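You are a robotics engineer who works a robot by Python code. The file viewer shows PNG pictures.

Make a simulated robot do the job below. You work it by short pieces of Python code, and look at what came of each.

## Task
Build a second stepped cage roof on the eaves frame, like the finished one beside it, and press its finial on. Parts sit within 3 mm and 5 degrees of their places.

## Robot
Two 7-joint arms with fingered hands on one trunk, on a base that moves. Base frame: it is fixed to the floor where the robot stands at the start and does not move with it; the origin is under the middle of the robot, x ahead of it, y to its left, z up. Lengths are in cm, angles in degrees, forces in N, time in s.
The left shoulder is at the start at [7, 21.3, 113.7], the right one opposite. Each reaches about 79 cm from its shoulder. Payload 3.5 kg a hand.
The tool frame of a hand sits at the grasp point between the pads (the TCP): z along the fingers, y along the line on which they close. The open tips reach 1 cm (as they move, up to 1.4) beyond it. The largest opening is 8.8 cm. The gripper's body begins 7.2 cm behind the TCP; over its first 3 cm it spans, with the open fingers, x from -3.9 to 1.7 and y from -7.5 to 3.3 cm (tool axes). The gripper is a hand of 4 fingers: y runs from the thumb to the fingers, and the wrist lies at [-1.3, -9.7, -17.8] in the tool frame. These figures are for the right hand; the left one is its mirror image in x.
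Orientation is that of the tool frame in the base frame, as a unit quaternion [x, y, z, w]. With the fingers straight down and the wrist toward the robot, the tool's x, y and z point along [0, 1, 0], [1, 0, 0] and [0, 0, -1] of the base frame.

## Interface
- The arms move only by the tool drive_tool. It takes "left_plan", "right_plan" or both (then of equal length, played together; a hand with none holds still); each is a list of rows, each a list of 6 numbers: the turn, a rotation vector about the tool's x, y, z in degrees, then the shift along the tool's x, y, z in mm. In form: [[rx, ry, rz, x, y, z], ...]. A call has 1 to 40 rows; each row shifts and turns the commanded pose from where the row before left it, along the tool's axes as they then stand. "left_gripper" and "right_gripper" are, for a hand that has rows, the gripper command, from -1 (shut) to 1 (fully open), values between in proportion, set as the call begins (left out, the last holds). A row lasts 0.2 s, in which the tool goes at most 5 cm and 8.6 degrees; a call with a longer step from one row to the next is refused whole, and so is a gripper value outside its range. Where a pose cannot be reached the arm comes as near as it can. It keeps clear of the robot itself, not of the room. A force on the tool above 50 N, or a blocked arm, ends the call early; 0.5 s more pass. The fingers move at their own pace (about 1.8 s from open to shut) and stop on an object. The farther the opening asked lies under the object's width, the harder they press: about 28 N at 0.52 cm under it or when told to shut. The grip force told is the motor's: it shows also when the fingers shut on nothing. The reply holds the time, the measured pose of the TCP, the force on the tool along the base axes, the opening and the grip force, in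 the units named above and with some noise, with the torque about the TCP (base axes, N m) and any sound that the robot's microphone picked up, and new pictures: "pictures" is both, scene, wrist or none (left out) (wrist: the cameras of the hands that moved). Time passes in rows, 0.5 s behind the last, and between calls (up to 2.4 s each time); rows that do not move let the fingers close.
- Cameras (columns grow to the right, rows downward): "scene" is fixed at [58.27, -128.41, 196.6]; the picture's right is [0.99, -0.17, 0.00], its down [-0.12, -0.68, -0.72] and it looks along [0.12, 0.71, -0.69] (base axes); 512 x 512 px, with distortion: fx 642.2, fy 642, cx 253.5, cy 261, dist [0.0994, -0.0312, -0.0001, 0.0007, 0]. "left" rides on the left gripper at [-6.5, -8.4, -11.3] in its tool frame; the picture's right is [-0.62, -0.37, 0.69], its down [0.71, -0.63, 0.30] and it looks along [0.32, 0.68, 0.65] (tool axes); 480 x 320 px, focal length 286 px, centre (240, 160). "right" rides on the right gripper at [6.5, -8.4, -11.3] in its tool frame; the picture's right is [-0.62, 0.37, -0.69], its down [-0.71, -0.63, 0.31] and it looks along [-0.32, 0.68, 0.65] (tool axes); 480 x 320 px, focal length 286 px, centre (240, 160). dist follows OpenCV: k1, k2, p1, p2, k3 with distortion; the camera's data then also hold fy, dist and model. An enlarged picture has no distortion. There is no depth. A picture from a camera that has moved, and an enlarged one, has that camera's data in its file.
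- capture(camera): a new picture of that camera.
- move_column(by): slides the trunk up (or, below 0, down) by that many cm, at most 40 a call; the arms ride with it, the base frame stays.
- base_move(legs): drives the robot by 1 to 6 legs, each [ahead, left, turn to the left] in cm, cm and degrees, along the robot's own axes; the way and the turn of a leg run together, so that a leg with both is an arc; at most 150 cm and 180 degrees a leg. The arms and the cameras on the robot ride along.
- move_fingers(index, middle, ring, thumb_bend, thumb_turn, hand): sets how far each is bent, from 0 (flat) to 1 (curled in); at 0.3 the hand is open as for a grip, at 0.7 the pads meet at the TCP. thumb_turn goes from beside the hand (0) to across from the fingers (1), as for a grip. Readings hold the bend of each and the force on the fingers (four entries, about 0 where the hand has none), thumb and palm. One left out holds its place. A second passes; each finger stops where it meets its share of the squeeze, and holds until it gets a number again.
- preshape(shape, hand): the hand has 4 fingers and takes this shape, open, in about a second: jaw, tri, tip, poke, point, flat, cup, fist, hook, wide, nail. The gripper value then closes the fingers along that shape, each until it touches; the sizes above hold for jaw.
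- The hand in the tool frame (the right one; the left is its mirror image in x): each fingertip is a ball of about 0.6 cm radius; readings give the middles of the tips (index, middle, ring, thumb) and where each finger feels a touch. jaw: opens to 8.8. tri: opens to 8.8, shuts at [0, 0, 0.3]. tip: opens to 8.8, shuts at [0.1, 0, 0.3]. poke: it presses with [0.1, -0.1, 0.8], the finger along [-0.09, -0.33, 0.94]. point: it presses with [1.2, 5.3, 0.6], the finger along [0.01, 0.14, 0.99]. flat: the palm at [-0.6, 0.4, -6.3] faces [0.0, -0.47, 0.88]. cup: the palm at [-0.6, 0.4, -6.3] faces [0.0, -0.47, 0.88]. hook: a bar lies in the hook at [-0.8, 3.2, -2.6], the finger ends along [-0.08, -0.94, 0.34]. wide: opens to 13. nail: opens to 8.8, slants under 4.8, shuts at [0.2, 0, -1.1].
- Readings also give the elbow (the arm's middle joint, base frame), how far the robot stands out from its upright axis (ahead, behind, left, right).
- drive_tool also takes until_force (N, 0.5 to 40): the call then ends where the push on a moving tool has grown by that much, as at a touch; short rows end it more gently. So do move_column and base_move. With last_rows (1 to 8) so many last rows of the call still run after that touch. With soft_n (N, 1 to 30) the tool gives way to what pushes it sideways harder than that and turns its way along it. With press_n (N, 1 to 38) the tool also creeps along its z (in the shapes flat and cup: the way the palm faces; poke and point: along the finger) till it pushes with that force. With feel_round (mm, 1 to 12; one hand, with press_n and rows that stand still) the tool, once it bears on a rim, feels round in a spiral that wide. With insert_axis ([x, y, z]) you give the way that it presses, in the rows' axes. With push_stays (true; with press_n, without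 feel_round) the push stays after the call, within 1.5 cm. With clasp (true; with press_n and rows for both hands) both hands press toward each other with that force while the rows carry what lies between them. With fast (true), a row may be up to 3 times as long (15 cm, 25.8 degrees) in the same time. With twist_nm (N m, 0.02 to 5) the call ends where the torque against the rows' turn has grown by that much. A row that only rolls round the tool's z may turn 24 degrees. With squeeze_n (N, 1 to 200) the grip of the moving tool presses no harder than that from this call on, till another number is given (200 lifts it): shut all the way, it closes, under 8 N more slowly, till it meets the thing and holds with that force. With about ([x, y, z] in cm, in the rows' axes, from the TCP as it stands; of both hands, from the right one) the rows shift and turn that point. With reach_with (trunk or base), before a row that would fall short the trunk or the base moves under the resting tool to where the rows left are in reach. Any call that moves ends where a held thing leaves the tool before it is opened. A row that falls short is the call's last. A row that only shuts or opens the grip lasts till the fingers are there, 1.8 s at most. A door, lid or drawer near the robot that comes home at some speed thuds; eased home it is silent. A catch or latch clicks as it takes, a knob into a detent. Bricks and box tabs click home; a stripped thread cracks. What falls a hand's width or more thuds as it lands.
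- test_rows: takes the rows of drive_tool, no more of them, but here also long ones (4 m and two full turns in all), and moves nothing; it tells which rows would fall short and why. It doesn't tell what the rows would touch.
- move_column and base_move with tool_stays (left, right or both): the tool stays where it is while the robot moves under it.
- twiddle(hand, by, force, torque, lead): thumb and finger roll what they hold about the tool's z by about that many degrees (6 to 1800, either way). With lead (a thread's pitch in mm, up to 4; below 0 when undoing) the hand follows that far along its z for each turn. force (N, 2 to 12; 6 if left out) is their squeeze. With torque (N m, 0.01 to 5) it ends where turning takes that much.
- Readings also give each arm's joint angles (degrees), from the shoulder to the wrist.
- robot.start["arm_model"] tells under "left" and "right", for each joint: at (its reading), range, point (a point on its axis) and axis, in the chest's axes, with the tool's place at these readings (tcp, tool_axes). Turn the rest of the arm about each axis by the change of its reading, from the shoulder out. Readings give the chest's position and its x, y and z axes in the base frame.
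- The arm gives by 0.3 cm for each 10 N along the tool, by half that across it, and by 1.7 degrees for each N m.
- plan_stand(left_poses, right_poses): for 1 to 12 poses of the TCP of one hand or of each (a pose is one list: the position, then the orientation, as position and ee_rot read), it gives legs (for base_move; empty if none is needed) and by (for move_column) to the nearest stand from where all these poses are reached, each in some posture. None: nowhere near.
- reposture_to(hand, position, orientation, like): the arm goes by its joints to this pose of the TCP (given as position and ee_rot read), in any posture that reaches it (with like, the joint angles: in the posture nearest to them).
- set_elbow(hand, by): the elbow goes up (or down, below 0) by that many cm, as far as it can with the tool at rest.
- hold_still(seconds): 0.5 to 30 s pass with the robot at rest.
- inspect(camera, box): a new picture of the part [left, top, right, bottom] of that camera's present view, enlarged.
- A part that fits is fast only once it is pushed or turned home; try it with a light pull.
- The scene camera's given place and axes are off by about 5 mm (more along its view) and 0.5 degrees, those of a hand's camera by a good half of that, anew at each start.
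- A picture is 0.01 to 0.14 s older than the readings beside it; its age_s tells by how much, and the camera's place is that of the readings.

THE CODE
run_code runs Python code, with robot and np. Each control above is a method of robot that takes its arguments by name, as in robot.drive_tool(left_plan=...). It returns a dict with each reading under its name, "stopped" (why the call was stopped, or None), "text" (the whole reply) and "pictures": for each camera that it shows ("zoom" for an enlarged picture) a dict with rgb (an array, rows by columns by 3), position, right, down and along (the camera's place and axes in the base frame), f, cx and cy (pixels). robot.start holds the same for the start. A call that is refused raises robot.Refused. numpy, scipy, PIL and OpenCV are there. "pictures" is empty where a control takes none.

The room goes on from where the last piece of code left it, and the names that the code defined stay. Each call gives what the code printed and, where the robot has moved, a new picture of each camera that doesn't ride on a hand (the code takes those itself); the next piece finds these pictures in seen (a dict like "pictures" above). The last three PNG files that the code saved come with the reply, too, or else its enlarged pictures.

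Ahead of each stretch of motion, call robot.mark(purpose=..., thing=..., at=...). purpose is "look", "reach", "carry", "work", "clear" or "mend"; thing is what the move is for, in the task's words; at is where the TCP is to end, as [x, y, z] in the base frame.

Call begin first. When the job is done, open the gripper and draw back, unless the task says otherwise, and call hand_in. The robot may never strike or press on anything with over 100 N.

Request:
begin()

```text
The code runs in /workdir/runs/start0.
clock: 0.0
left_position: [53.29, 5.27, 111.88]
left_ee_rot: [0.707, 0.707, 0.0, 0.0]
left_wrist_force: [0.2, 0.5, 0.9]
left_ft_torque: [-0.01, -0.04, 0.02]
left_finger_gap: 8.72
left_grasp_force: 0.0
left_shape: jaw
left_bend: [0.3, 0.3, 0.3, 0.3, 0.97]
left_finger forces: [0.1, 0.1, 0.1, 0.0, 0.1, 0.1]
left_fingertips: [[-0.5, 4.93, 0.19], [0.89, 4.97, 0.28], [2.38, 5.0, 0.02], [0.03, -4.99, 0.09]]
left_joint angles: [145.5, 11.1, 57.8, 94.6, 60.3, -15.8, -7.5]
left_elbow: [24.96, 24.67, 136.83]
right_position: [45.38, -36.14, 122.25]
right_ee_rot: [0.707, 0.707, -0.001, -0.001]
right_wrist_force: [-0.2, -0.5, -0.2]
right_ft_torque: [0.01, 0.01, 0.01]
right_finger_gap: 8.78
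right_grasp_force: 0.1
right_shape: jaw
right_bend: [0.3, 0.3, 0.3, 0.3, 0.97]
right_finger forces: [0.1, 0.1, 0.0, 0.1, 0.1, 0.1]
right_fingertips: [[0.51, 4.86, 0.18], [-0.92, 4.97, 0.23], [-2.24, 4.96, 0.0], [0.01, -4.9, 0.07]]
right_joint angles: [161.0, -10.5, -63.9, 93.7, -68.7, -32.0, 8.5]
right_elbow: [17.98, -18.36, 141.27]
trunk travel left (down, up): [-70.0, 14.0]
robot x, y, heading: [-0.31, -0.11, -0.0]
stands out: [59.6, 26.5, 31.3, 42.1]
chest position: [0.3, -0.01, 113.63]
chest axes: [[1.0, 0.0, -0.0027], [0.0, 1.0, 0.0006], [0.0027, -0.0006, 1.0]]
at 0 s; pictures: scene
```

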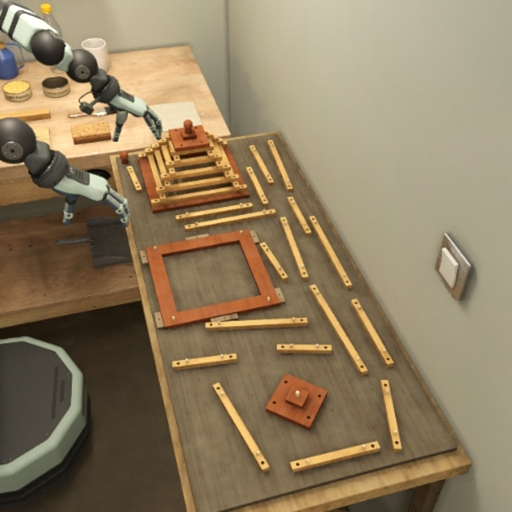

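```python
import json, os
print(os.getcwd())
print({k:v for k,v in robot.start.items() if k not in ('pictures','text')})
p=robot.start['pictures']['scene']
print({k:v for k,v in p.items() if k!='rgb'})
from PIL import Image
def save(p,name):
    Image.fromarray(np.asarray(p['rgb']).astype(np.uint8)).save(name)
r=robot.inspect(camera='scene',box=[115,105,265,235])
print(r['text']); z=r['pictures']['zoom']; print({k:v for k,v in z.items() if k!='rgb'}, z['rgb'].shape)
save(z,'z1.png')
r=robot.inspect(camera='scene',box=[130,200,300,350]); save(r['pictures']['zoom'],'z2.png')
r=robot.inspect(camera='scene',box=[240,350,360,450]); save(r['pictures']['zoom'],'z3.png')
```

```text
/workdir/runs/start0
{'stopped': None, 'clock': 0.0, 'left_position': [53.29, 5.27, 111.88], 'left_ee_rot': [0.707, 0.707, 0.0, 0.0], 'left_wrist_force': [0.2, 0.5, 0.9], 'left_ft_torque': [-0.01, -0.04, 0.02], 'left_finger_gap': 8.72, 'left_grasp_force': 0.0, 'left_shape': 'jaw', 'left_bend': [0.3, 0.3, 0.3, 0.3, 0.97], 'left_finger forces': [0.1, 0.1, 0.1, 0.0, 0.1, 0.1], 'left_fingertips': [[-0.5, 4.93, 0.19], [0.89, 4.97, 0.28], [2.38, 5.0, 0.02], [0.03, -4.99, 0.09]], 'left_joint angles': [145.5, 11.1, 57.8, 94.6, 60.3, -15.8, -7.5], 'left_elbow': [24.96, 24.67, 136.83], 'right_position': [45.38, -36.14, 122.25], 'right_ee_rot': [0.707, 0.707, -0.001, -0.001], 'right_wrist_force': [-0.2, -0.5, -0.2], 'right_ft_torque': [0.01, 0.01, 0.01], 'right_finger_gap': 8.78, 'right_grasp_force': 0.1, 'right_shape': 'jaw', 'right_bend': [0.3, 0.3, 0.3, 0.3, 0.97], 'right_finger forces': [0.1, 0.1, 0.0, 0.1, 0.1, 0.1], 'right_fingertips': [[0.51, 4.86, 0.18], [-0.92, 4.97, 0.23], [-2.24, 4.96, 0.0], [0.01, -4.9, 0.07]], 'right_joint angles': [161.0, -10.5, -63.9, 93.7, -68.7, -32.0, 8.5], 'right_elbow': [17.98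, -18.36, 141.27], 'trunk travel left (down, up)': [-70.0, 14.0], 'robot x, y, heading': [-0.31, -0.11, -0.0], 'stands out': [59.6, 26.5, 31.3, 42.1], 'chest position': [0.3, -0.01, 113.63], 'chest axes': [[1.0, 0.0, -0.0027], [0.0, 1.0, 0.0006], [0.0027, -0.0006, 1.0]], 'arm_model': {'left': {'at': [145.47, 11.13, 57.83, 94.59, 60.28, -15.78, -7.53], 'range': [[-66.0, 170.0], [-23.0, 147.0], [-147.0, 147.0], [2.0, 144.0], [-84.0, 84.0], [-115.0, 115.0], [-172.0, 172.0]], 'point': [[6.69, 14.61, 0.03], [6.69, 21.36, 0.02], [11.59, 23.07, 7.19], [24.57, 24.66, 23.44], [37.06, 6.34, 20.65], [42.82, 6.6, 16.29], [46.15, 6.59, 11.91]], 'axis': [[0.0, -1.0, 0.0006], [-0.8254, 0.0003, 0.5646], [-0.554, -0.1936, -0.8097], [0.6406, 0.5221, -0.5631], [0.5947, 0.1265, 0.7939], [0.1043, -0.9913, 0.0799], [-0.6054, 0.0004, 0.7959]], 'slides': [False, False, False, False, False, False, False], 'tcp': [52.59, 5.33, -1.45], 'tool_axes': [[0.0001, 1.0, -0.0005], [1.0, 0.0, 0.0045], [0.0045, -0.0005, -1.0]]}, 'right': {'at': [160.99, -10.53, -63.94, 93.73, -68.71, -31.95, 8.47], 'range': [[-66.0, 170.0], [-23.0, 147.0], [-147.0, 147.0], [2.0, 144.0], [-84.0, 84.0], [-115.0, 115.0], [-172.0, 172.0]], 'point': [[6.69, -14.47, 0.04], [6.69, -21.22, 0.05], [9.5, -19.6, 8.28], [17.42, -18.37, 27.54], [28.33, -37.8, 29.19], [35.06, -37.23, 26.6], [38.39, -37.24, 22.23]], 'axis': [[0.0, -1.0, 0.0006], [0.9464, -0.0002, -0.3231], [0.3177, 0.1834, 0.9303], [0.8242, 0.4317, -0.3665], [-0.3475, -0.1255, -0.9292], [0.1173, -0.989, 0.0897], [0.6054, -0.0004, -0.7959]], 'slides': [False, False, False, False, False, False, False], 'tcp': [44.83, -35.98, 8.86], 'tool_axes': [[-0.0001, 1.0, -0.0006], [1.0, 0.0001, 0.0046], [0.0046, -0.0006, -1.0]]}}}
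{'position': array([  58.27, -128.41,  196.6 ]), 'right': array([ 0.9858, -0.1676,  0.    ]), 'down': array([-0.116 , -0.6822, -0.7219]), 'along': array([ 0.121 ,  0.7117, -0.692 ]), 'f': 642.2, 'cx': 253.5, 'cy': 261.0, 'fy': 642.0, 'dist': array([ 0.0994, -0.0312, -0.0001,  0.0007,  0.    ]), 'model': 'radial', 'age_s': 0.025}
3.43 times; it has an f, cx and cy of its own
{'position': array([  58.27, -128.41,  196.6 ]), 'right': array([ 0.9858, -0.1676,  0.    ]), 'down': array([-0.116 , -0.6822, -0.7219]), 'along': array([ 0.121 ,  0.7117, -0.692 ]), 'f': 2201.1, 'cx': 472.5, 'cy': 566.1, 'age_s': 0.025} (512, 512, 3)
at 0 s; pictures: z1.png, z2.png, z3.png
```

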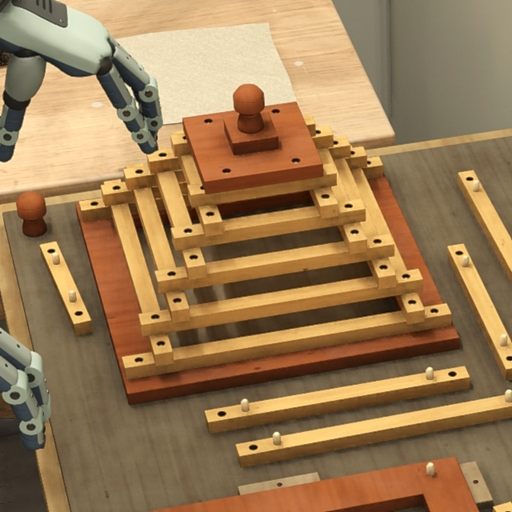

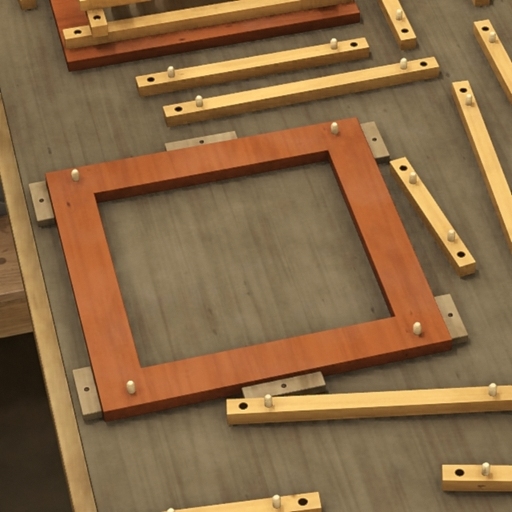

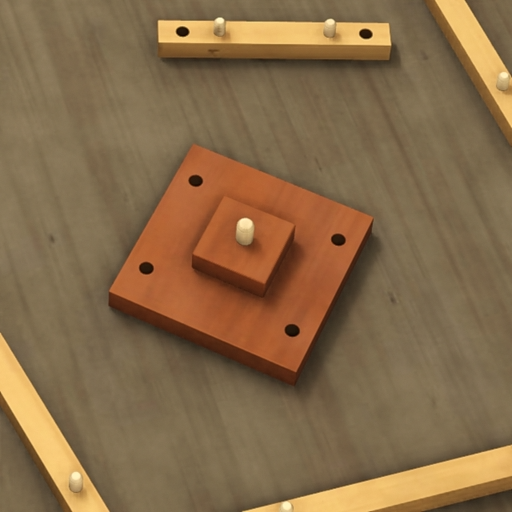

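```python
Z={}
def zoom(box,name,cam='scene',up=1):
    r=robot.inspect(camera=cam,box=box); z=r['pictures']['zoom']; Z[name]=z
    im=Image.fromarray(np.asarray(z['rgb']).astype(np.uint8))
    if up!=1: im=im.resize((im.width*up,im.height*up),Image.LANCZOS)
    im.save(name+'.png'); return z
zoom([130,135,215,220],'m1',up=2)
zoom([175,120,260,205],'m2',up=2)
zoom([150,110,235,195],'m3',up=2)
```

```text
at 0 s; pictures: m1.png, m2.png, m3.png
```

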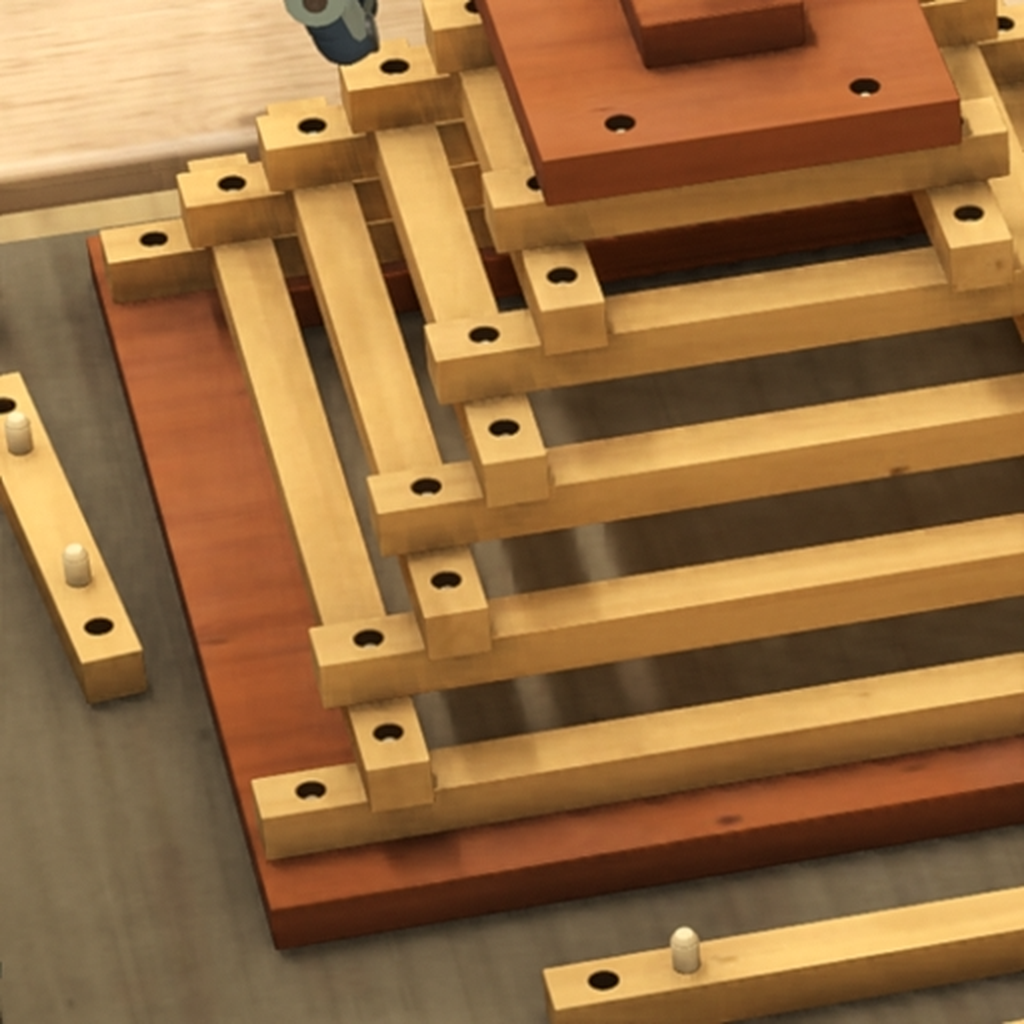

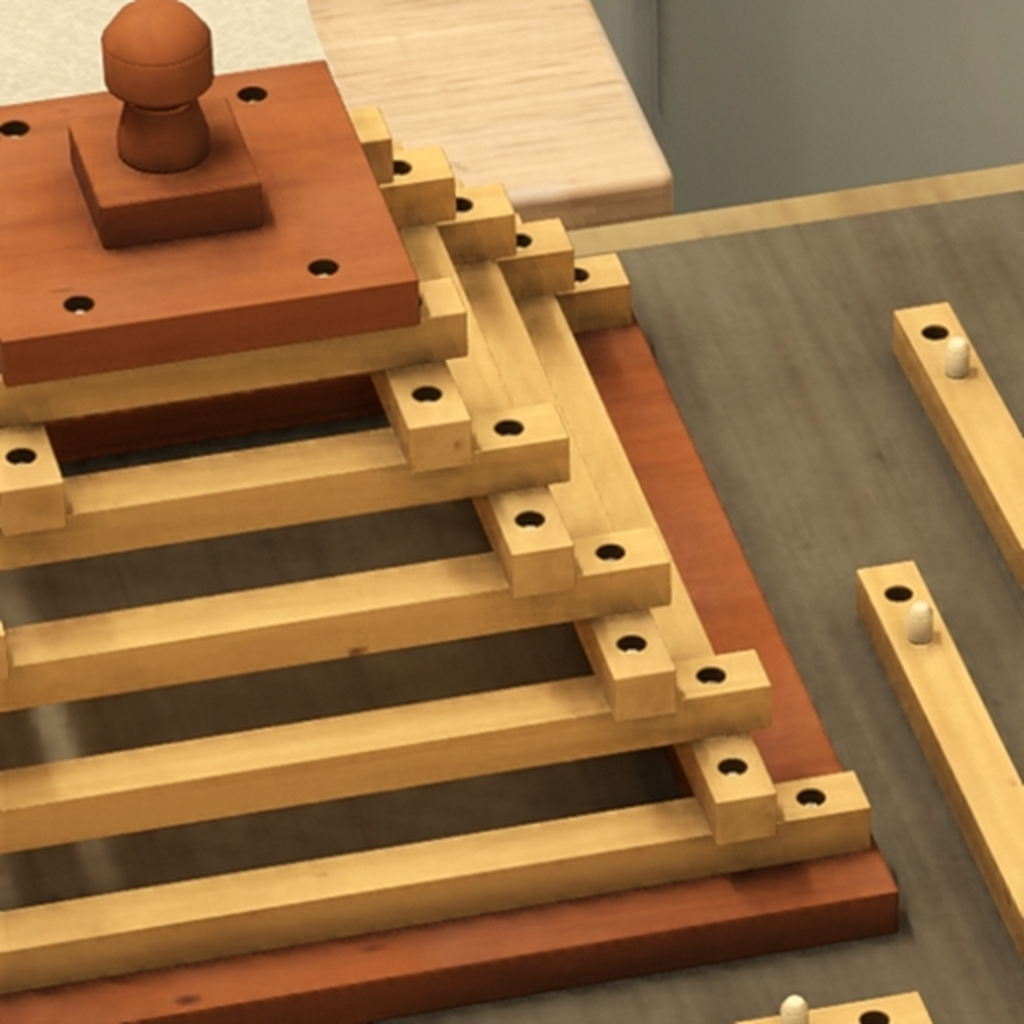

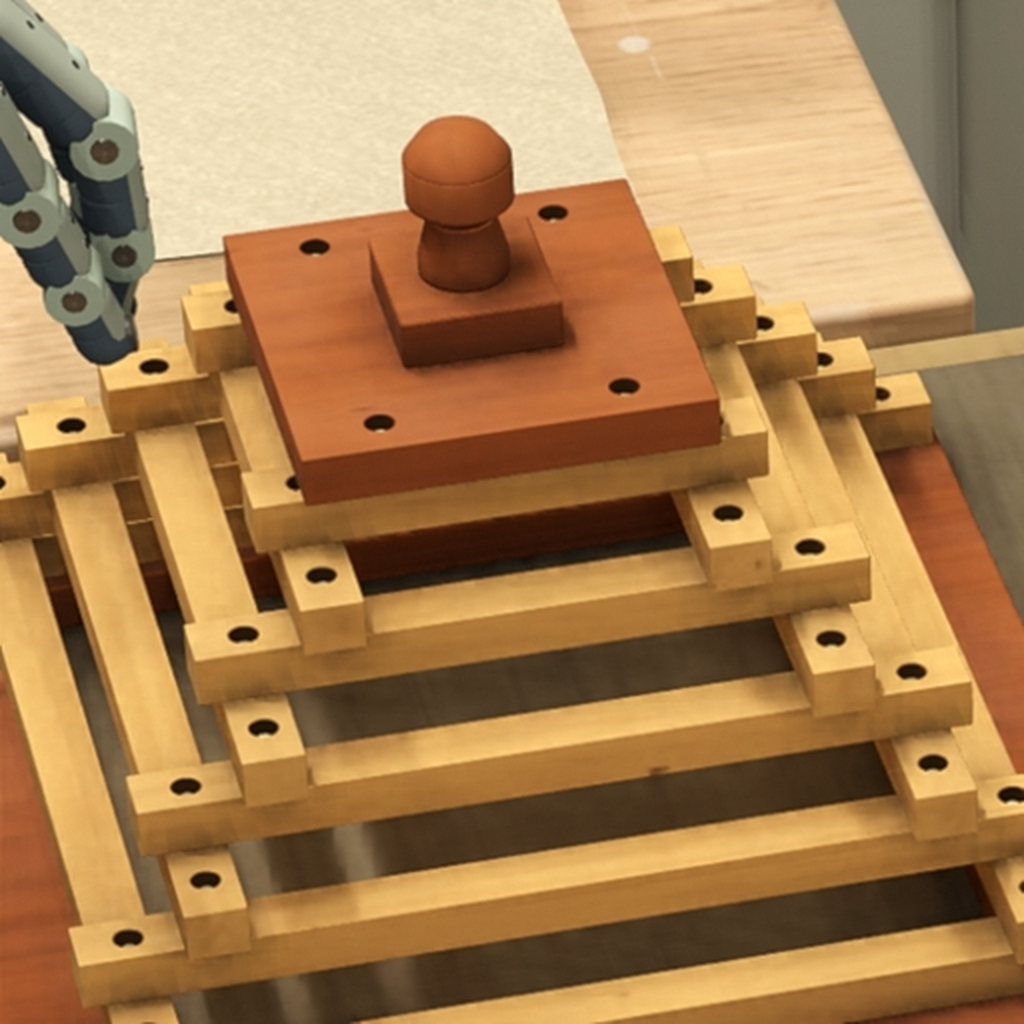

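```python
for c in ('left','right'):
    r=robot.capture(camera=c); p=r['pictures'][c]; Z[c+'0']=p
    print(c,{k:v for k,v in p.items() if k!='rgb'})
    Image.fromarray(p['rgb']).resize((960,640),Image.LANCZOS).save(c+'0.png')
p=robot.capture(camera='scene')['pictures']['scene']; Z['scene0']=p
Image.fromarray(p['rgb']).resize((1024,1024),Image.LANCZOS).save('scene0.png')
```

```text
left {'position': array([ 44.81,  -1.24, 123.33]), 'right': array([-0.3681, -0.6194, -0.6934]), 'down': array([-0.6312,  0.7141, -0.3027]), 'along': array([ 0.6827,  0.3263, -0.6538]), 'f': 285.5, 'cx': 240.0, 'cy': 160.0, 'age_s': 0.049}
right {'position': array([ 37.15, -29.6 , 133.62]), 'right': array([ 0.3697, -0.6198,  0.6922]), 'down': array([-0.6303, -0.7146, -0.3033]), 'along': array([ 0.6827, -0.3241, -0.6549]), 'f': 285.5, 'cx': 240.0, 'cy': 160.0, 'age_s': 0.044}
at 0 s; pictures: left0.png, right0.png, scene0.png
```

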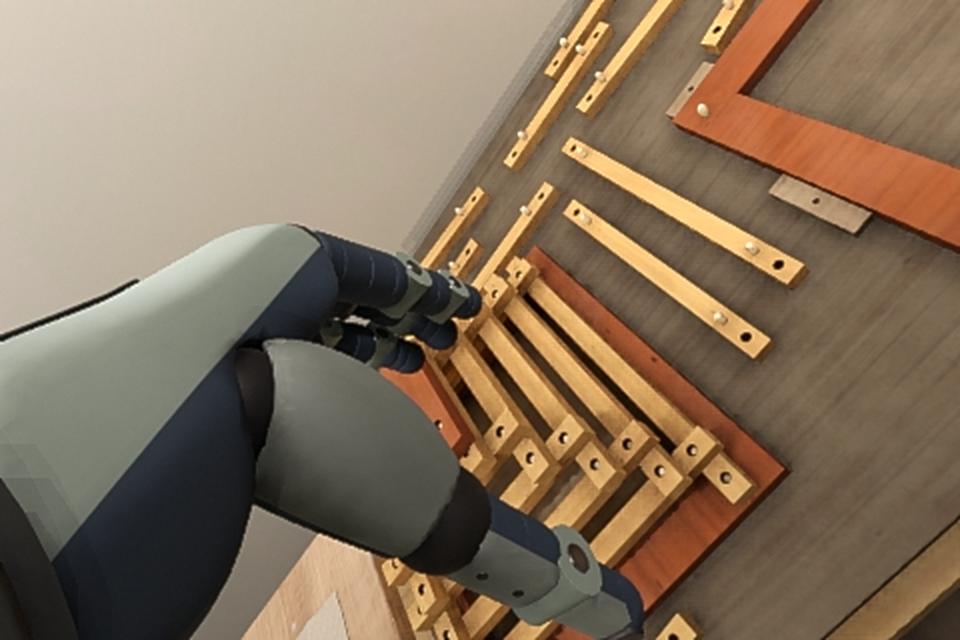

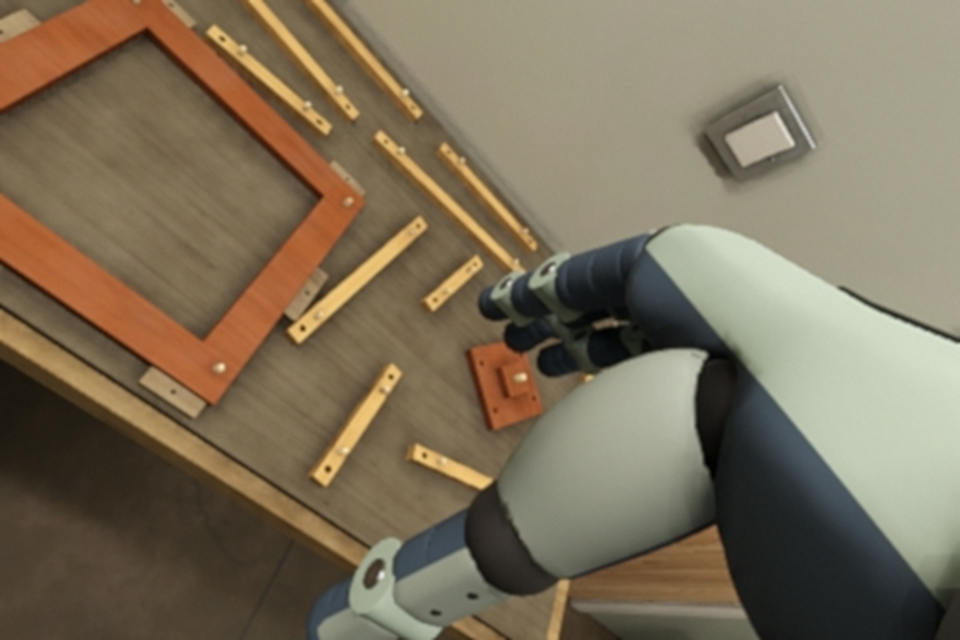

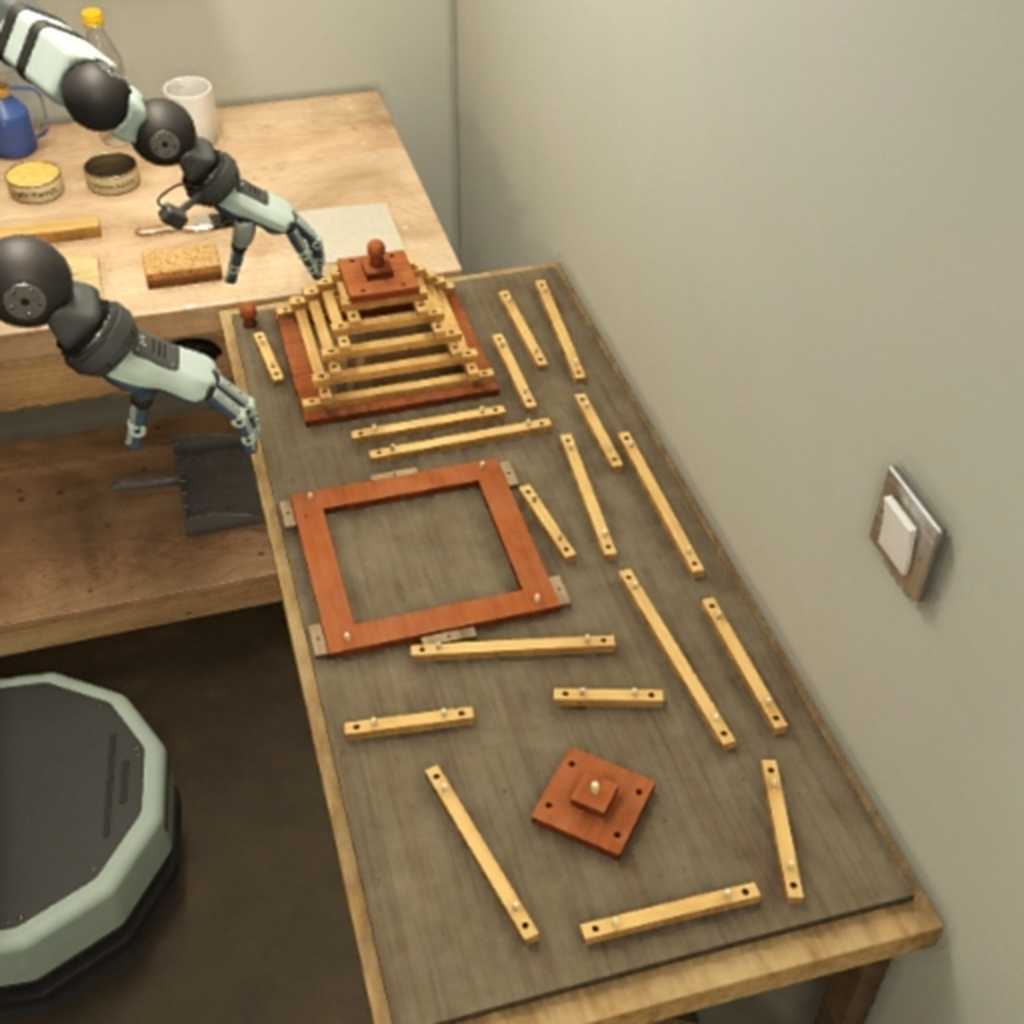

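```python
import cv2
from scipy import ndimage as ndi
from scipy.optimize import least_squares
from scipy.spatial.transform import Rotation as Rot
def camR(p):
    R=np.array([p['right'],p['down'],p['along']],float)
    U,S,Vt=np.linalg.svd(R); return U@Vt
def ray(p,u,v):
    x=(u-p['cx'])/p['f']; y=(v-p['cy'])/p.get('fy',p['f'])
    if 'dist' in p and p['dist'] is not None:
        q=cv2.undistortPoints(np.array([[[x,y]]],float),np.eye(3),np.array(p['dist'],float))[0,0]; x,y=q
    d=camR(p).T@np.array([x,y,1.]); return d/np.linalg.norm(d)
def proj(p,X):
    X=np.atleast_2d(np.asarray(X,float)); c=(X-p['position'])@camR(p).T
    x=c[:,0]/c[:,2]; y=c[:,1]/c[:,2]
    if 'dist' in p and p['dist'] is not None:
        k1,k2,p1,p2,k3=p['dist']; r2=x*x+y*y; g=1+k1*r2+k2*r2**2+k3*r2**3
        x,y=x*g+2*p1*x*y+p2*(r2+2*x*x), y*g+p1*(r2+2*y*y)+2*p2*x*y
    return np.c_[p['f']*x+p['cx'],p.get('fy',p['f'])*y+p['cy']]
def onz(p,u,v,z):
    d=ray(p,u,v); return p['position']+d*(z-p['position'][2])/d[2]
def tri(obs):
    A=np.zeros((3,3));b=np.zeros(3)
    for p,u,v in obs:
        d=ray(p,u,v);M=np.eye(3)-np.outer(d,d);A+=M;b+=M@p['position']
    X=np.linalg.solve(A,b)
    return X,[float(np.linalg.norm(np.cross(X-p['position'],ray(p,u,v)))) for p,u,v in obs]
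S0=Z['scene0'];L0=Z['left0'];R0=Z['right0']
print(tri([(S0,482/2,465/2),(L0,703/2,109/2)]))
print(tri([(S0,347/2,636/2),(R0,219/2,368/2)]))
print(tri([(S0,537/2,597/2),(R0,348/2,202/2)]))
print(tri([(S0,594/2,787/2),(R0,521/2,377/2)]))
tiles=[]
for top in range(115,490,70):
    for left in range(110,420,70):
        z=robot.inspect(camera='scene',box=[left,top,left+85,top+85])['pictures']['zoom']; z['box']=(left,top); tiles.append(z)
print(len(tiles),{k:v for k,v in tiles[0].items() if k!='rgb'})
```

```text
(array([75.61315999, -8.52115418, 90.62893853]), [0.21079642551131078, 0.21079642551130912])
(array([ 56.79649841, -34.03459191,  90.6278891 ]), [0.22313821998387331, 0.22313821998387115])
(array([ 78.32252342, -31.65637091,  90.6379466 ]), [0.33105682138734055, 0.3310568213873407])
(array([ 78.94574971, -58.42558528,  92.06752098]), [0.3802290609374746, 0.38022906093749187])
Traceback (most recent call last):
  File "code4", line 36, in <module>
    z=robot.inspect(camera='scene',box=[left,top,left+85,top+85])['pictures']['zoom']; z['box']=(left,top); tiles.append(z)
      ~~~~~~~~~~~~~^^^^^^^^^^^^^^^^^^^^^^^^^^^^^^^^^^^^^^^^^^^^^^
Refused: 550 is not a number from 0 to 512
at 0 s; pictures: 033_zoom.png, 034_zoom.png, 035_zoom.png
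```

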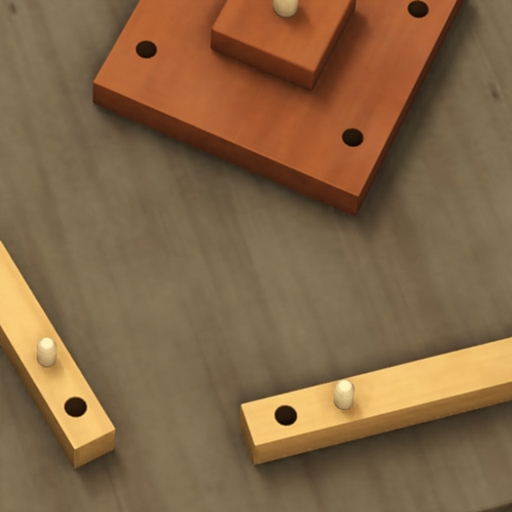

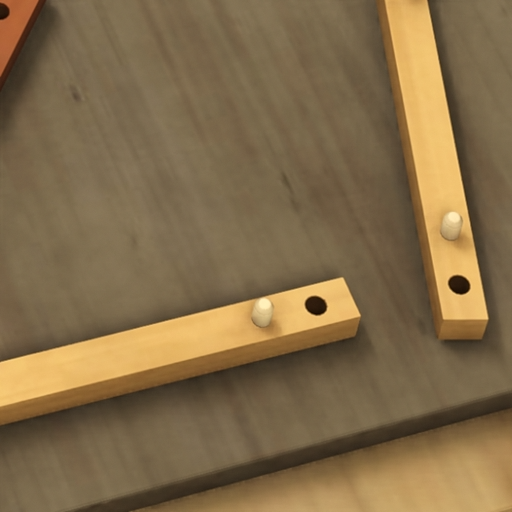

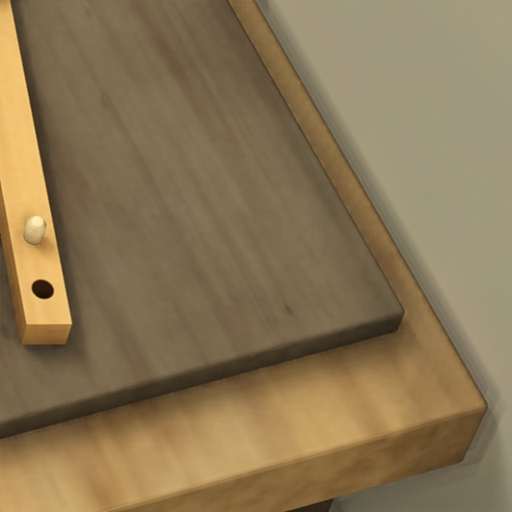

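```python
print(len(tiles),{k:v for k,v in tiles[0].items() if k!='rgb'})
def ortho(pics,x0,x1,y0,y1,z,s):
    # image: right = +x, up = +y ; s px per cm
    xs=np.arange(x0,x1,1/s); ys=np.arange(y1,y0,-1/s)
    X,Y=np.meshgrid(xs,ys); P=np.c_[X.ravel(),Y.ravel(),np.full(X.size,z)]
    out=np.zeros(X.shape+(3,),np.uint8); best=np.zeros(X.shape)
    for p in pics:
        uv=proj(p,P).astype(np.float32); h,w=p['rgb'].shape[:2]
        u=uv[:,0].reshape(X.shape); v=uv[:,1].reshape(X.shape)
        m=np.minimum(np.minimum(u,w-1-u),np.minimum(v,h-1-v))
        if m.max()<=0: continue
        im=cv2.remap(np.ascontiguousarray(p['rgb']),u,v,cv2.INTER_LINEAR)
        k=m>best; out[k]=im[k]; best[k]=m[k]
    return out
def holes(p,thr=55,amin=60,amax=900):
    g=p['rgb'].astype(float); lum=g[...,0]
    m=lum<thr
    lab,n=ndi.label(m); res=[]
    for i,sl in enumerate(ndi.find_objects(lab)):
        mm=lab[sl]==i+1; a=mm.sum()
        if a<amin or a>amax: continue
        if sl[0].start<6 or sl[1].start<6 or sl[0].stop>g.shape[0]-6 or sl[1].stop>g.shape[1]-6: continue
        s2=(slice(sl[0].start-5,sl[0].stop+5),slice(sl[1].start-5,sl[1].stop+5))
        M=lab[s2]==i+1
        ring=ndi.binary_dilation(M,iterations=5)&~ndi.binary_dilation(M,iterations=3)
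        bg=np.median(lum[s2][ring]); fg=np.median(lum[s2][M])
        if bg<120: continue
        reg=ndi.binary_dilation(M,iterations=3)
        w=np.clip((bg*0.85-lum[s2])/(bg*0.85-fg-10),0,1)*reg
        yy,xx=np.mgrid[s2]
        res.append(((w*xx).sum()/w.sum(),(w*yy).sum()/w.sum(),w.sum(),bg))
    return res
H=[]
for t in tiles:
    for u,v,a,bg in holes(t,thr=70):
        H.append((t,u,v,a,bg))
zs=89.9
pts=[]
for t,u,v,a,bg in H:
    X=onz(t,u,v,zs)
    for q in pts:
        if np.linalg.norm(q['X']-X)<0.3: q['obs'].append((t,u,v)); break
    else: pts.append({'X':X,'obs':[(t,u,v)],'a':a,'bg':bg})
o=ortho(tiles,45,110,-80,45,zs,12)
im=o.copy()
for i,q in enumerate(pts):
    c=(int((q['X'][0]-45)*12),int((45-q['X'][1])*12)); cv2.circle(im,c,6,(0,255,255),1); cv2.putText(im,str(i),(c[0]+7,c[1]),0,0.45,(255,255,255),1)
    print(i,q['X'].round(2),len(q['obs']),round(q['a']),q['bg'])
Image.fromarray(im).save('ortho.png')
```

```text
25 {'position': array([  58.27, -128.41,  196.6 ]), 'right': array([ 0.9858, -0.1676,  0.    ]), 'down': array([-0.116 , -0.6822, -0.7219]), 'along': array([ 0.121 ,  0.7117, -0.692 ]), 'f': 3888.2, 'cx': 864.1, 'cy': 879.1, 'age_s': 0.025, 'box': (110, 115)}
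0 [56.7  41.93 89.9 ] 1 463 132.0
1 [63.35 41.61 89.9 ] 1 85 203.0
2 [45.72 41.94 89.9 ] 1 147 125.0
3 [57.78 38.23 89.9 ] 1 538 226.0
4 [45.41 39.54 89.9 ] 1 951 248.0
5 [59.  36.9 89.9] 1 80 245.0
6 [64.26 33.5  89.9 ] 1 90 201.0
7 [56.83 34.62 89.9 ] 1 79 247.0
8 [60.97 27.16 89.9 ] 1 398 158.0
9 [62.33 27.26 89.9 ] 1 91 232.0
10 [58.61 26.26 89.9 ] 1 615 209.0
11 [56.36 25.94 89.9 ] 1 577 163.5
12 [60.31 25.14 89.9 ] 1 89 239.0
13 [49.   24.15 89.9 ] 1 82 255.0
14 [60.49 21.34 89.9 ] 1 90 235.0
15 [58.55 19.34 89.9 ] 1 90 234.0
16 [58.73 15.68 89.9 ] 1 93 219.0
17 [50.89 15.27 89.9 ] 2 92 247.0
18 [56.86 13.81 89.9 ] 2 93 223.0
19 [44.81 14.92 89.9 ] 2 408 164.0
20 [59.25 10.67 89.9 ] 2 1062 139.5
21 [57.07 10.31 89.9 ] 2 93 220.0
22 [69.43 42.2  89.9 ] 1 82 196.0
23 [70.33 34.08 89.9 ] 1 88 197.0
24 [72.19 28.21 89.9 ] 1 89 231.0
25 [73.96 26.46 89.9 ] 1 85 246.5
26 [72.02 22.63 89.9 ] 1 960 129.5
27 [73.97 22.63 89.9 ] 1 86 239.0
28 [75.66 21.   89.9 ] 1 85 243.0
29 [82.08 18.22 89.9 ] 1 82 248.0
30 [75.66 17.33 89.9 ] 1 87 232.0
31 [77.29 15.8  89.9 ] 1 86 239.0
32 [77.27 12.29 89.9 ] 1 87 237.0
33 [78.85 10.84 89.9 ] 1 86 235.5
34 [86.87 12.59 89.9 ] 1 85 243.0
35 [91.48  8.87 89.9 ] 1 90 238.5
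36 [55.24  8.53 89.9 ] 1 94 230.0
37 [46.92  7.67 89.9 ] 1 171 129.5
38 [45.67  5.72 89.9 ] 1 199 151.0
39 [61.03  0.93 89.9 ] 1 109 236.0
40 [46.78  1.78 89.9 ] 1 160 149.0
41 [63.   -3.35 89.9 ] 2 115 237.0
42 [ 51.59 -14.91  89.9 ] 1 992 145.0
43 [78.97  2.71 89.9 ] 1 100 250.0
44 [ 78.91 -12.74  89.9 ] 2 554 173.5
45 [90.78  2.94 89.9 ] 1 95 246.0
46 [83.71  3.86 89.9 ] 1 98 247.0
47 [84.48 -0.96 89.9 ] 1 104 247.0
48 [94.66 -5.81 89.9 ] 1 110 240.0
49 [87.16 -4.98 89.9 ] 1 109 248.0
50 [92.22 -9.63 89.9 ] 1 116 242.0
51 [ 80.37 -13.79  89.9 ] 1 131 249.0
52 [ 64.44 -36.85  89.9 ] 1 194 248.0
53 [ 87.93 -24.81  89.9 ] 1 148 244.0
54 [ 83.01 -24.33  89.9 ] 1 149 241.0
55 [ 89.15 -30.01  89.9 ] 1 157 246.0
56 [ 84.18 -38.88  89.9 ] 1 185 233.0
57 [ 97.16 -29.13  89.9 ] 1 152 241.0
58 [ 97.25 -35.91  89.9 ] 1 170 237.0
59 [ 56.59 -46.02  89.9 ] 1 234 243.5
60 [ 67.45 -46.12  89.9 ] 1 224 244.5
61 [ 63.89 -53.43  89.9 ] 1 252 246.5
62 [ 78.59 -45.42  89.9 ] 1 213 245.0
63 [ 87.45 -47.07  89.9 ] 2 210 243.0
64 [ 77.43 -54.22  89.9 ] 1 259 182.0
65 [ 83.23 -58.53  89.9 ] 1 270 177.0
66 [ 74.23 -58.57  89.9 ] 2 280 182.0
67 [ 99.34 -52.02  89.9 ] 1 224 228.0
68 [ 93.48 -53.08  89.9 ] 1 232 238.0
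69 [ 96.76 -58.15  89.9 ] 1 246 234.0
70 [ 80.04 -62.87  89.9 ] 1 297 168.0
71 [ 69.75 -70.56  89.9 ] 1 344 244.0
72 [ 75.89 -71.88  89.9 ] 1 344 246.0
73 [ 94.74 -70.58  89.9 ] 2 315 238.0
74 [ 90.2  -70.53  89.9 ] 1 319 240.0
at 0 s; pictures: ortho.png
```

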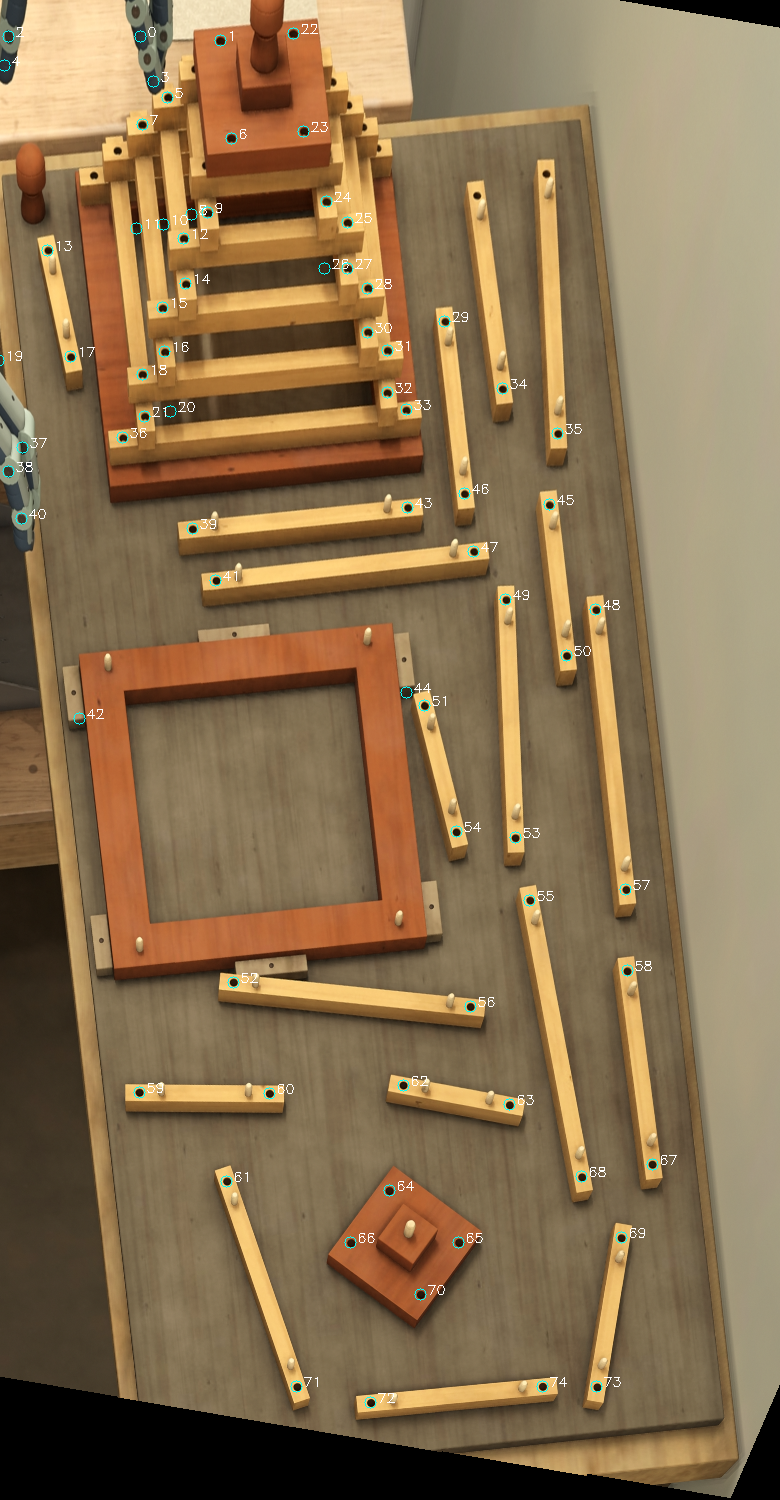

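```python
H2=[]
for t in tiles:
    for u,v,a,bg in holes(t,thr=80,amin=35):
        X=onz(t,u,v,zs)
        if np.linalg.norm(X[:2]-[84.75,28.7])<1 or np.linalg.norm(X[:2]-[90.5,30.5])<1:
            print(X,a,bg)
            for q in pts:
                if np.linalg.norm(q['X']-X)<0.3: q['obs'].append((t,u,v)); break
            else: pts.append({'X':X,'obs':[(t,u,v)],'a':a,'bg':bg})
print(len(pts))
pairs={'a':(13,17),'b':(75,34),'c':(76,35),'d':(29,46),'e':(39,43),'f':(41,47),'g':(45,50),'h':(48,57),'i':(49,53),'j':(51,54),'k':(55,68),'l':(58,67),'m':(52,56),'n':(62,63),'o':(59,60),'p':(61,71),'q':(69,73),'r':(72,74)}
print([ (i,pts[i]['X']) for i in range(75,len(pts))])
out=[]
for k,(i,j) in pairs.items():
    if max(i,j)>=len(pts): continue
    A,B=pts[i]['X'],pts[j]['X']; d=B-A
    out.append((np.linalg.norm(d),k,((A+B)/2).round(2),np.degrees(np.arctan2(d[1],d[0])).round(1)))
for o_ in sorted(out,reverse=True): print(o_)
for a,b in [(64,65),(65,70),(70,66),(66,64),(36,33),(21,32),(18,31),(15,28),(12,25)]: print(a,b,np.linalg.norm(pts[a]['X']-pts[b]['X']))
zoom([125,220,210,305],'f1',up=2);zoom([215,220,300,305],'f2',up=2);zoom([130,270,215,355],'f3',up=2)
```

```text
[84.72349245 28.7225023  89.9       ] 69.0256 245.0
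[90.49556085 30.52771274 89.9       ] 67.60930550803968 239.0
[84.71194828 28.72958225 89.9       ] 68.9872 245.0
77
[(75, array([84.72349245, 28.7225023 , 89.9       ])), (76, array([90.49556085, 30.52771274, 89.9       ]))]
(np.float64(23.466568599058572), 'k', array([ 91.31, -41.54,  89.9 ]), np.float64(-79.4))
(np.float64(23.445732622722826), 'h', array([ 95.91, -17.47,  89.9 ]), np.float64(-83.9))
(np.float64(21.67531092227326), 'c', array([90.99, 19.7 , 89.9 ]), np.float64(-87.4))
(np.float64(21.612594915176732), 'f', array([73.74, -2.15, 89.9 ]), np.float64(6.4))
(np.float64(19.852874663439124), 'i', array([ 87.55, -14.89,  89.9 ]), np.float64(-87.8))
(np.float64(19.847387824421947), 'm', array([ 74.31, -37.86,  89.9 ]), np.float64(-5.9))
(np.float64(18.10560350682426), 'p', array([ 66.82, -61.99,  89.9 ]), np.float64(-71.1))
(np.float64(18.032481646747055), 'e', array([70.  ,  1.82, 89.9 ]), np.float64(5.7))
(np.float64(16.269987927035636), 'b', array([85.79, 20.66, 89.9 ]), np.float64(-82.4))
(np.float64(16.244160863147528), 'l', array([ 98.3 , -43.97,  89.9 ]), np.float64(-82.6))
(np.float64(14.454256165850813), 'd', array([82.89, 11.04, 89.9 ]), np.float64(-83.5))
(np.float64(14.381028499394088), 'r', array([ 83.05, -71.2 ,  89.9 ]), np.float64(5.4))
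(np.float64(12.649632406842825), 'g', array([91.5 , -3.35, 89.9 ]), np.float64(-83.5))
(np.float64(12.594527433354788), 'q', array([ 95.75, -64.36,  89.9 ]), np.float64(-99.2))
(np.float64(10.86098963020676), 'j', array([ 81.69, -19.06,  89.9 ]), np.float64(-75.9))
(np.float64(10.853089489642956), 'o', array([ 62.02, -46.07,  89.9 ]), np.float64(-0.5))
(np.float64(9.078291413222441), 'a', array([49.94, 19.71, 89.9 ]), np.float64(-78.0))
(np.float64(9.011085260601984), 'n', array([ 83.02, -46.24,  89.9 ]), np.float64(-10.5))
64 65 7.233161267617649
65 70 5.3880382071580035
70 66 7.233898908220285
66 64 5.398979912252318
36 33 23.71779649230517
21 32 20.296230706232155
18 31 20.53018930273246
15 28 17.19932805688873
12 25 13.709159057236757
at 0 s; pictures: f1.png, f2.png, f3.png
```

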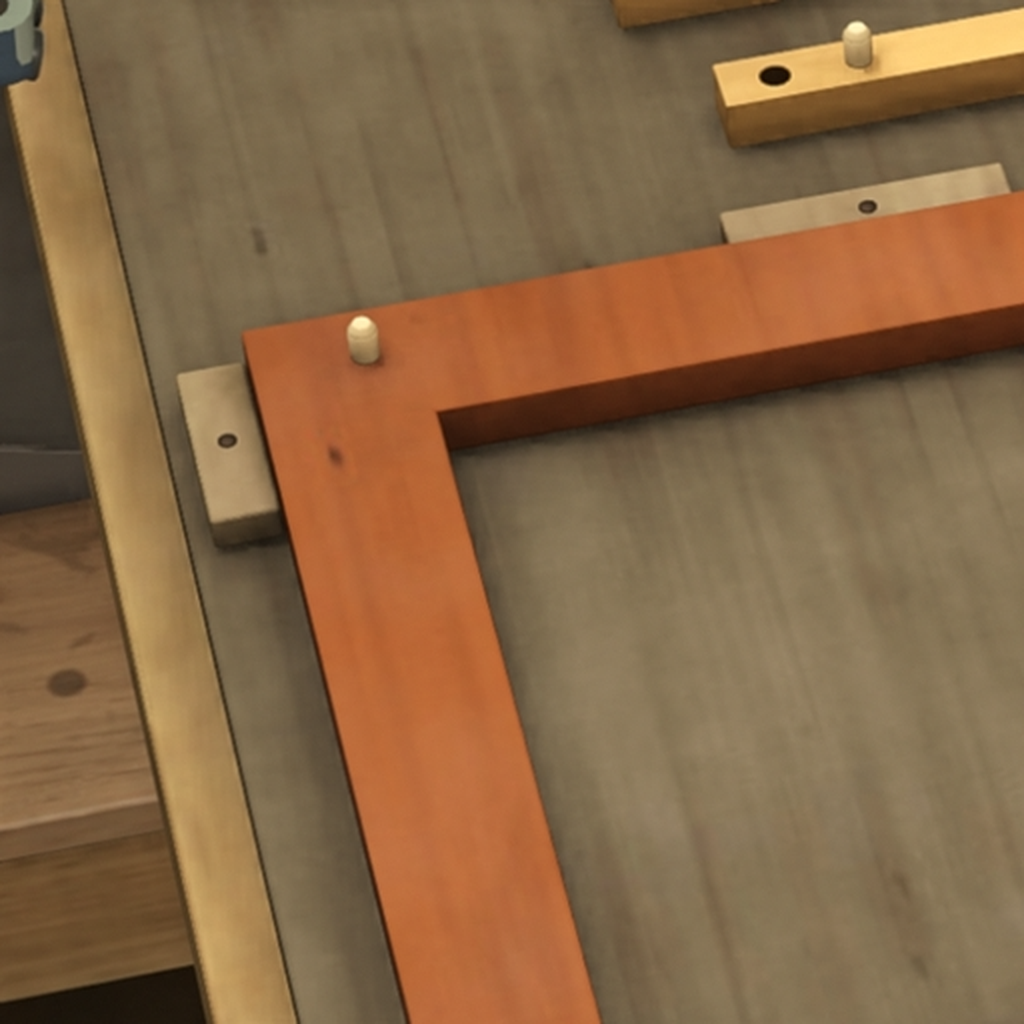

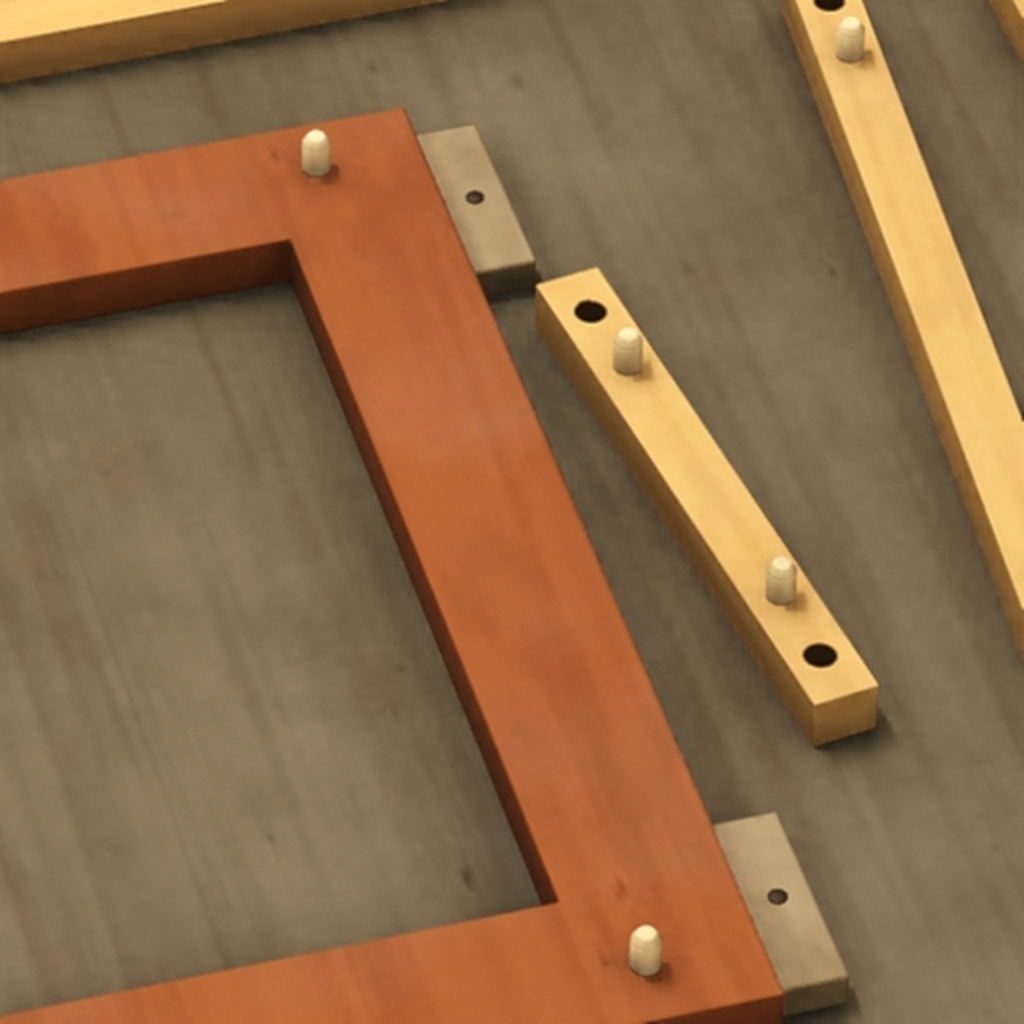

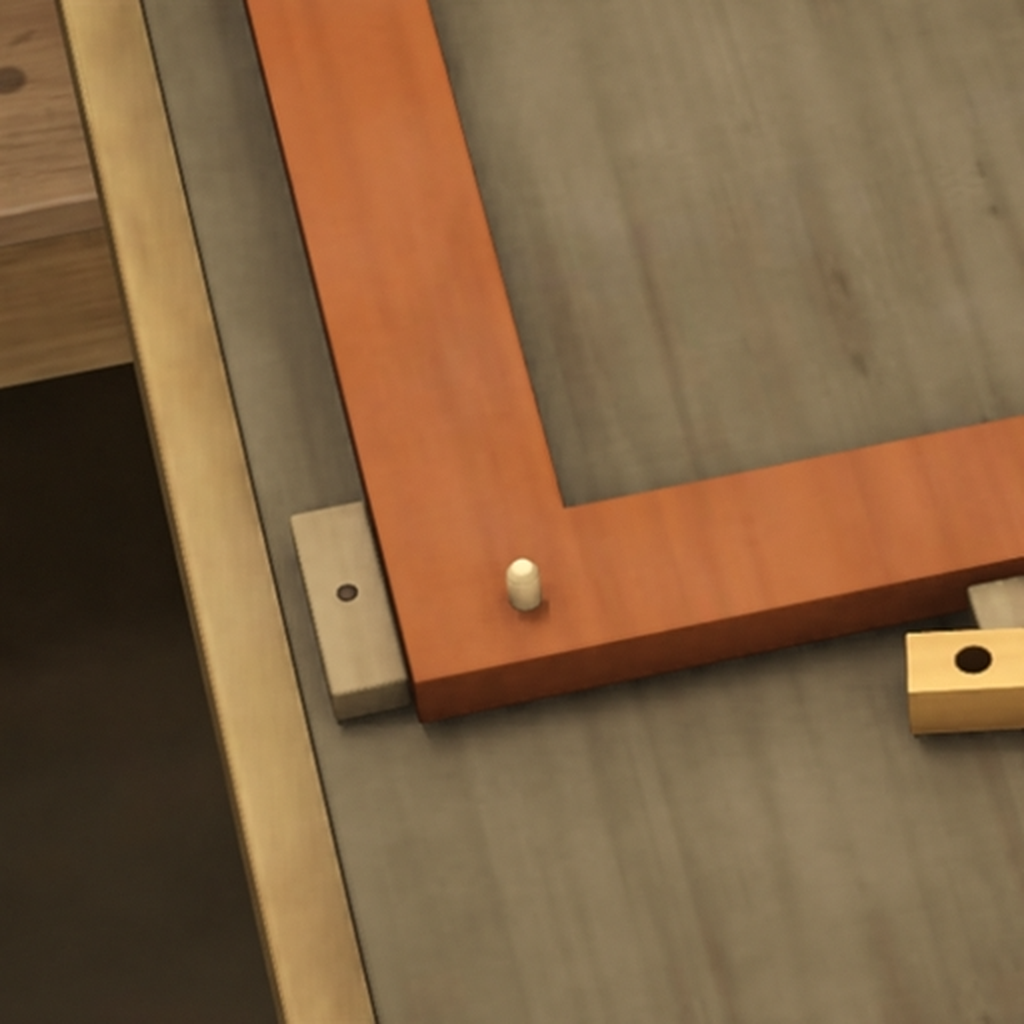

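```python
def zoom_at(cam,base,X,fac=6.0,uv=None):
    h,w=base['rgb'].shape[:2]
    u,v=proj(base,X)[0] if uv is None else uv
    if not(0<=u<w and 0<=v<h): return None
    bw,bh=int(round(w/fac)),int(round(h/fac))
    l=int(np.clip(round(u-bw/2),0,w-bw)); t=int(np.clip(round(v-bh/2),0,h-bh))
    return robot.inspect(camera=cam,box=[l,t,l+bw,t+bh])['pictures']['zoom']
def sheet(ims,name,cols=3,scale=1):
    ims=[np.asarray(i) for i in ims]
    h=max(i.shape[0] for i in ims); w=max(i.shape[1] for i in ims)
    rows=(len(ims)+cols-1)//cols; S=np.zeros((rows*h,cols*w,3),np.uint8)
    for k,i in enumerate(ims): S[k//cols*h:k//cols*h+i.shape[0],k%cols*w:k%cols*w+i.shape[1]]=i
    if scale!=1: S=cv2.resize(S,None,fx=scale,fy=scale,interpolation=cv2.INTER_AREA if scale<1 else cv2.INTER_CUBIC)
    Image.fromarray(S).save(name+'.png')
def marked(z,Xs,col=(0,255,255),im=None):
    im=np.ascontiguousarray(z['rgb']).copy() if im is None else im
    for u,v in proj(z,Xs):
        if abs(u)<1e4 and abs(v)<1e4: cv2.drawMarker(im,(int(round(u)),int(round(v))),col,cv2.MARKER_CROSS,9,1)
    return im
ims=[]
for i in (39,41,36,47,51,49):
    z=zoom_at('left',L0,pts[i]['X']); ims.append(marked(z,pts[i]['X']))
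print({k:v for k,v in z.items() if k!='rgb'},z['rgb'].shape)
sheet(ims,'s1')
ims=[]
for i in (52,59,60,61,66,54):
    z=zoom_at('right',R0,pts[i]['X']); ims.append(marked(z,pts[i]['X']))
sheet(ims,'s2')
```

```text
{'position': array([ 44.81,  -1.24, 123.33]), 'right': array([-0.3681, -0.6194, -0.6934]), 'down': array([-0.6312,  0.7141, -0.3027]), 'along': array([ 0.6827,  0.3263, -0.6538]), 'f': 1713.2, 'cx': -102.0, 'cy': 829.0, 'age_s': 0.049} (320, 480, 3)
at 0 s; pictures: s1.png, s2.png
```

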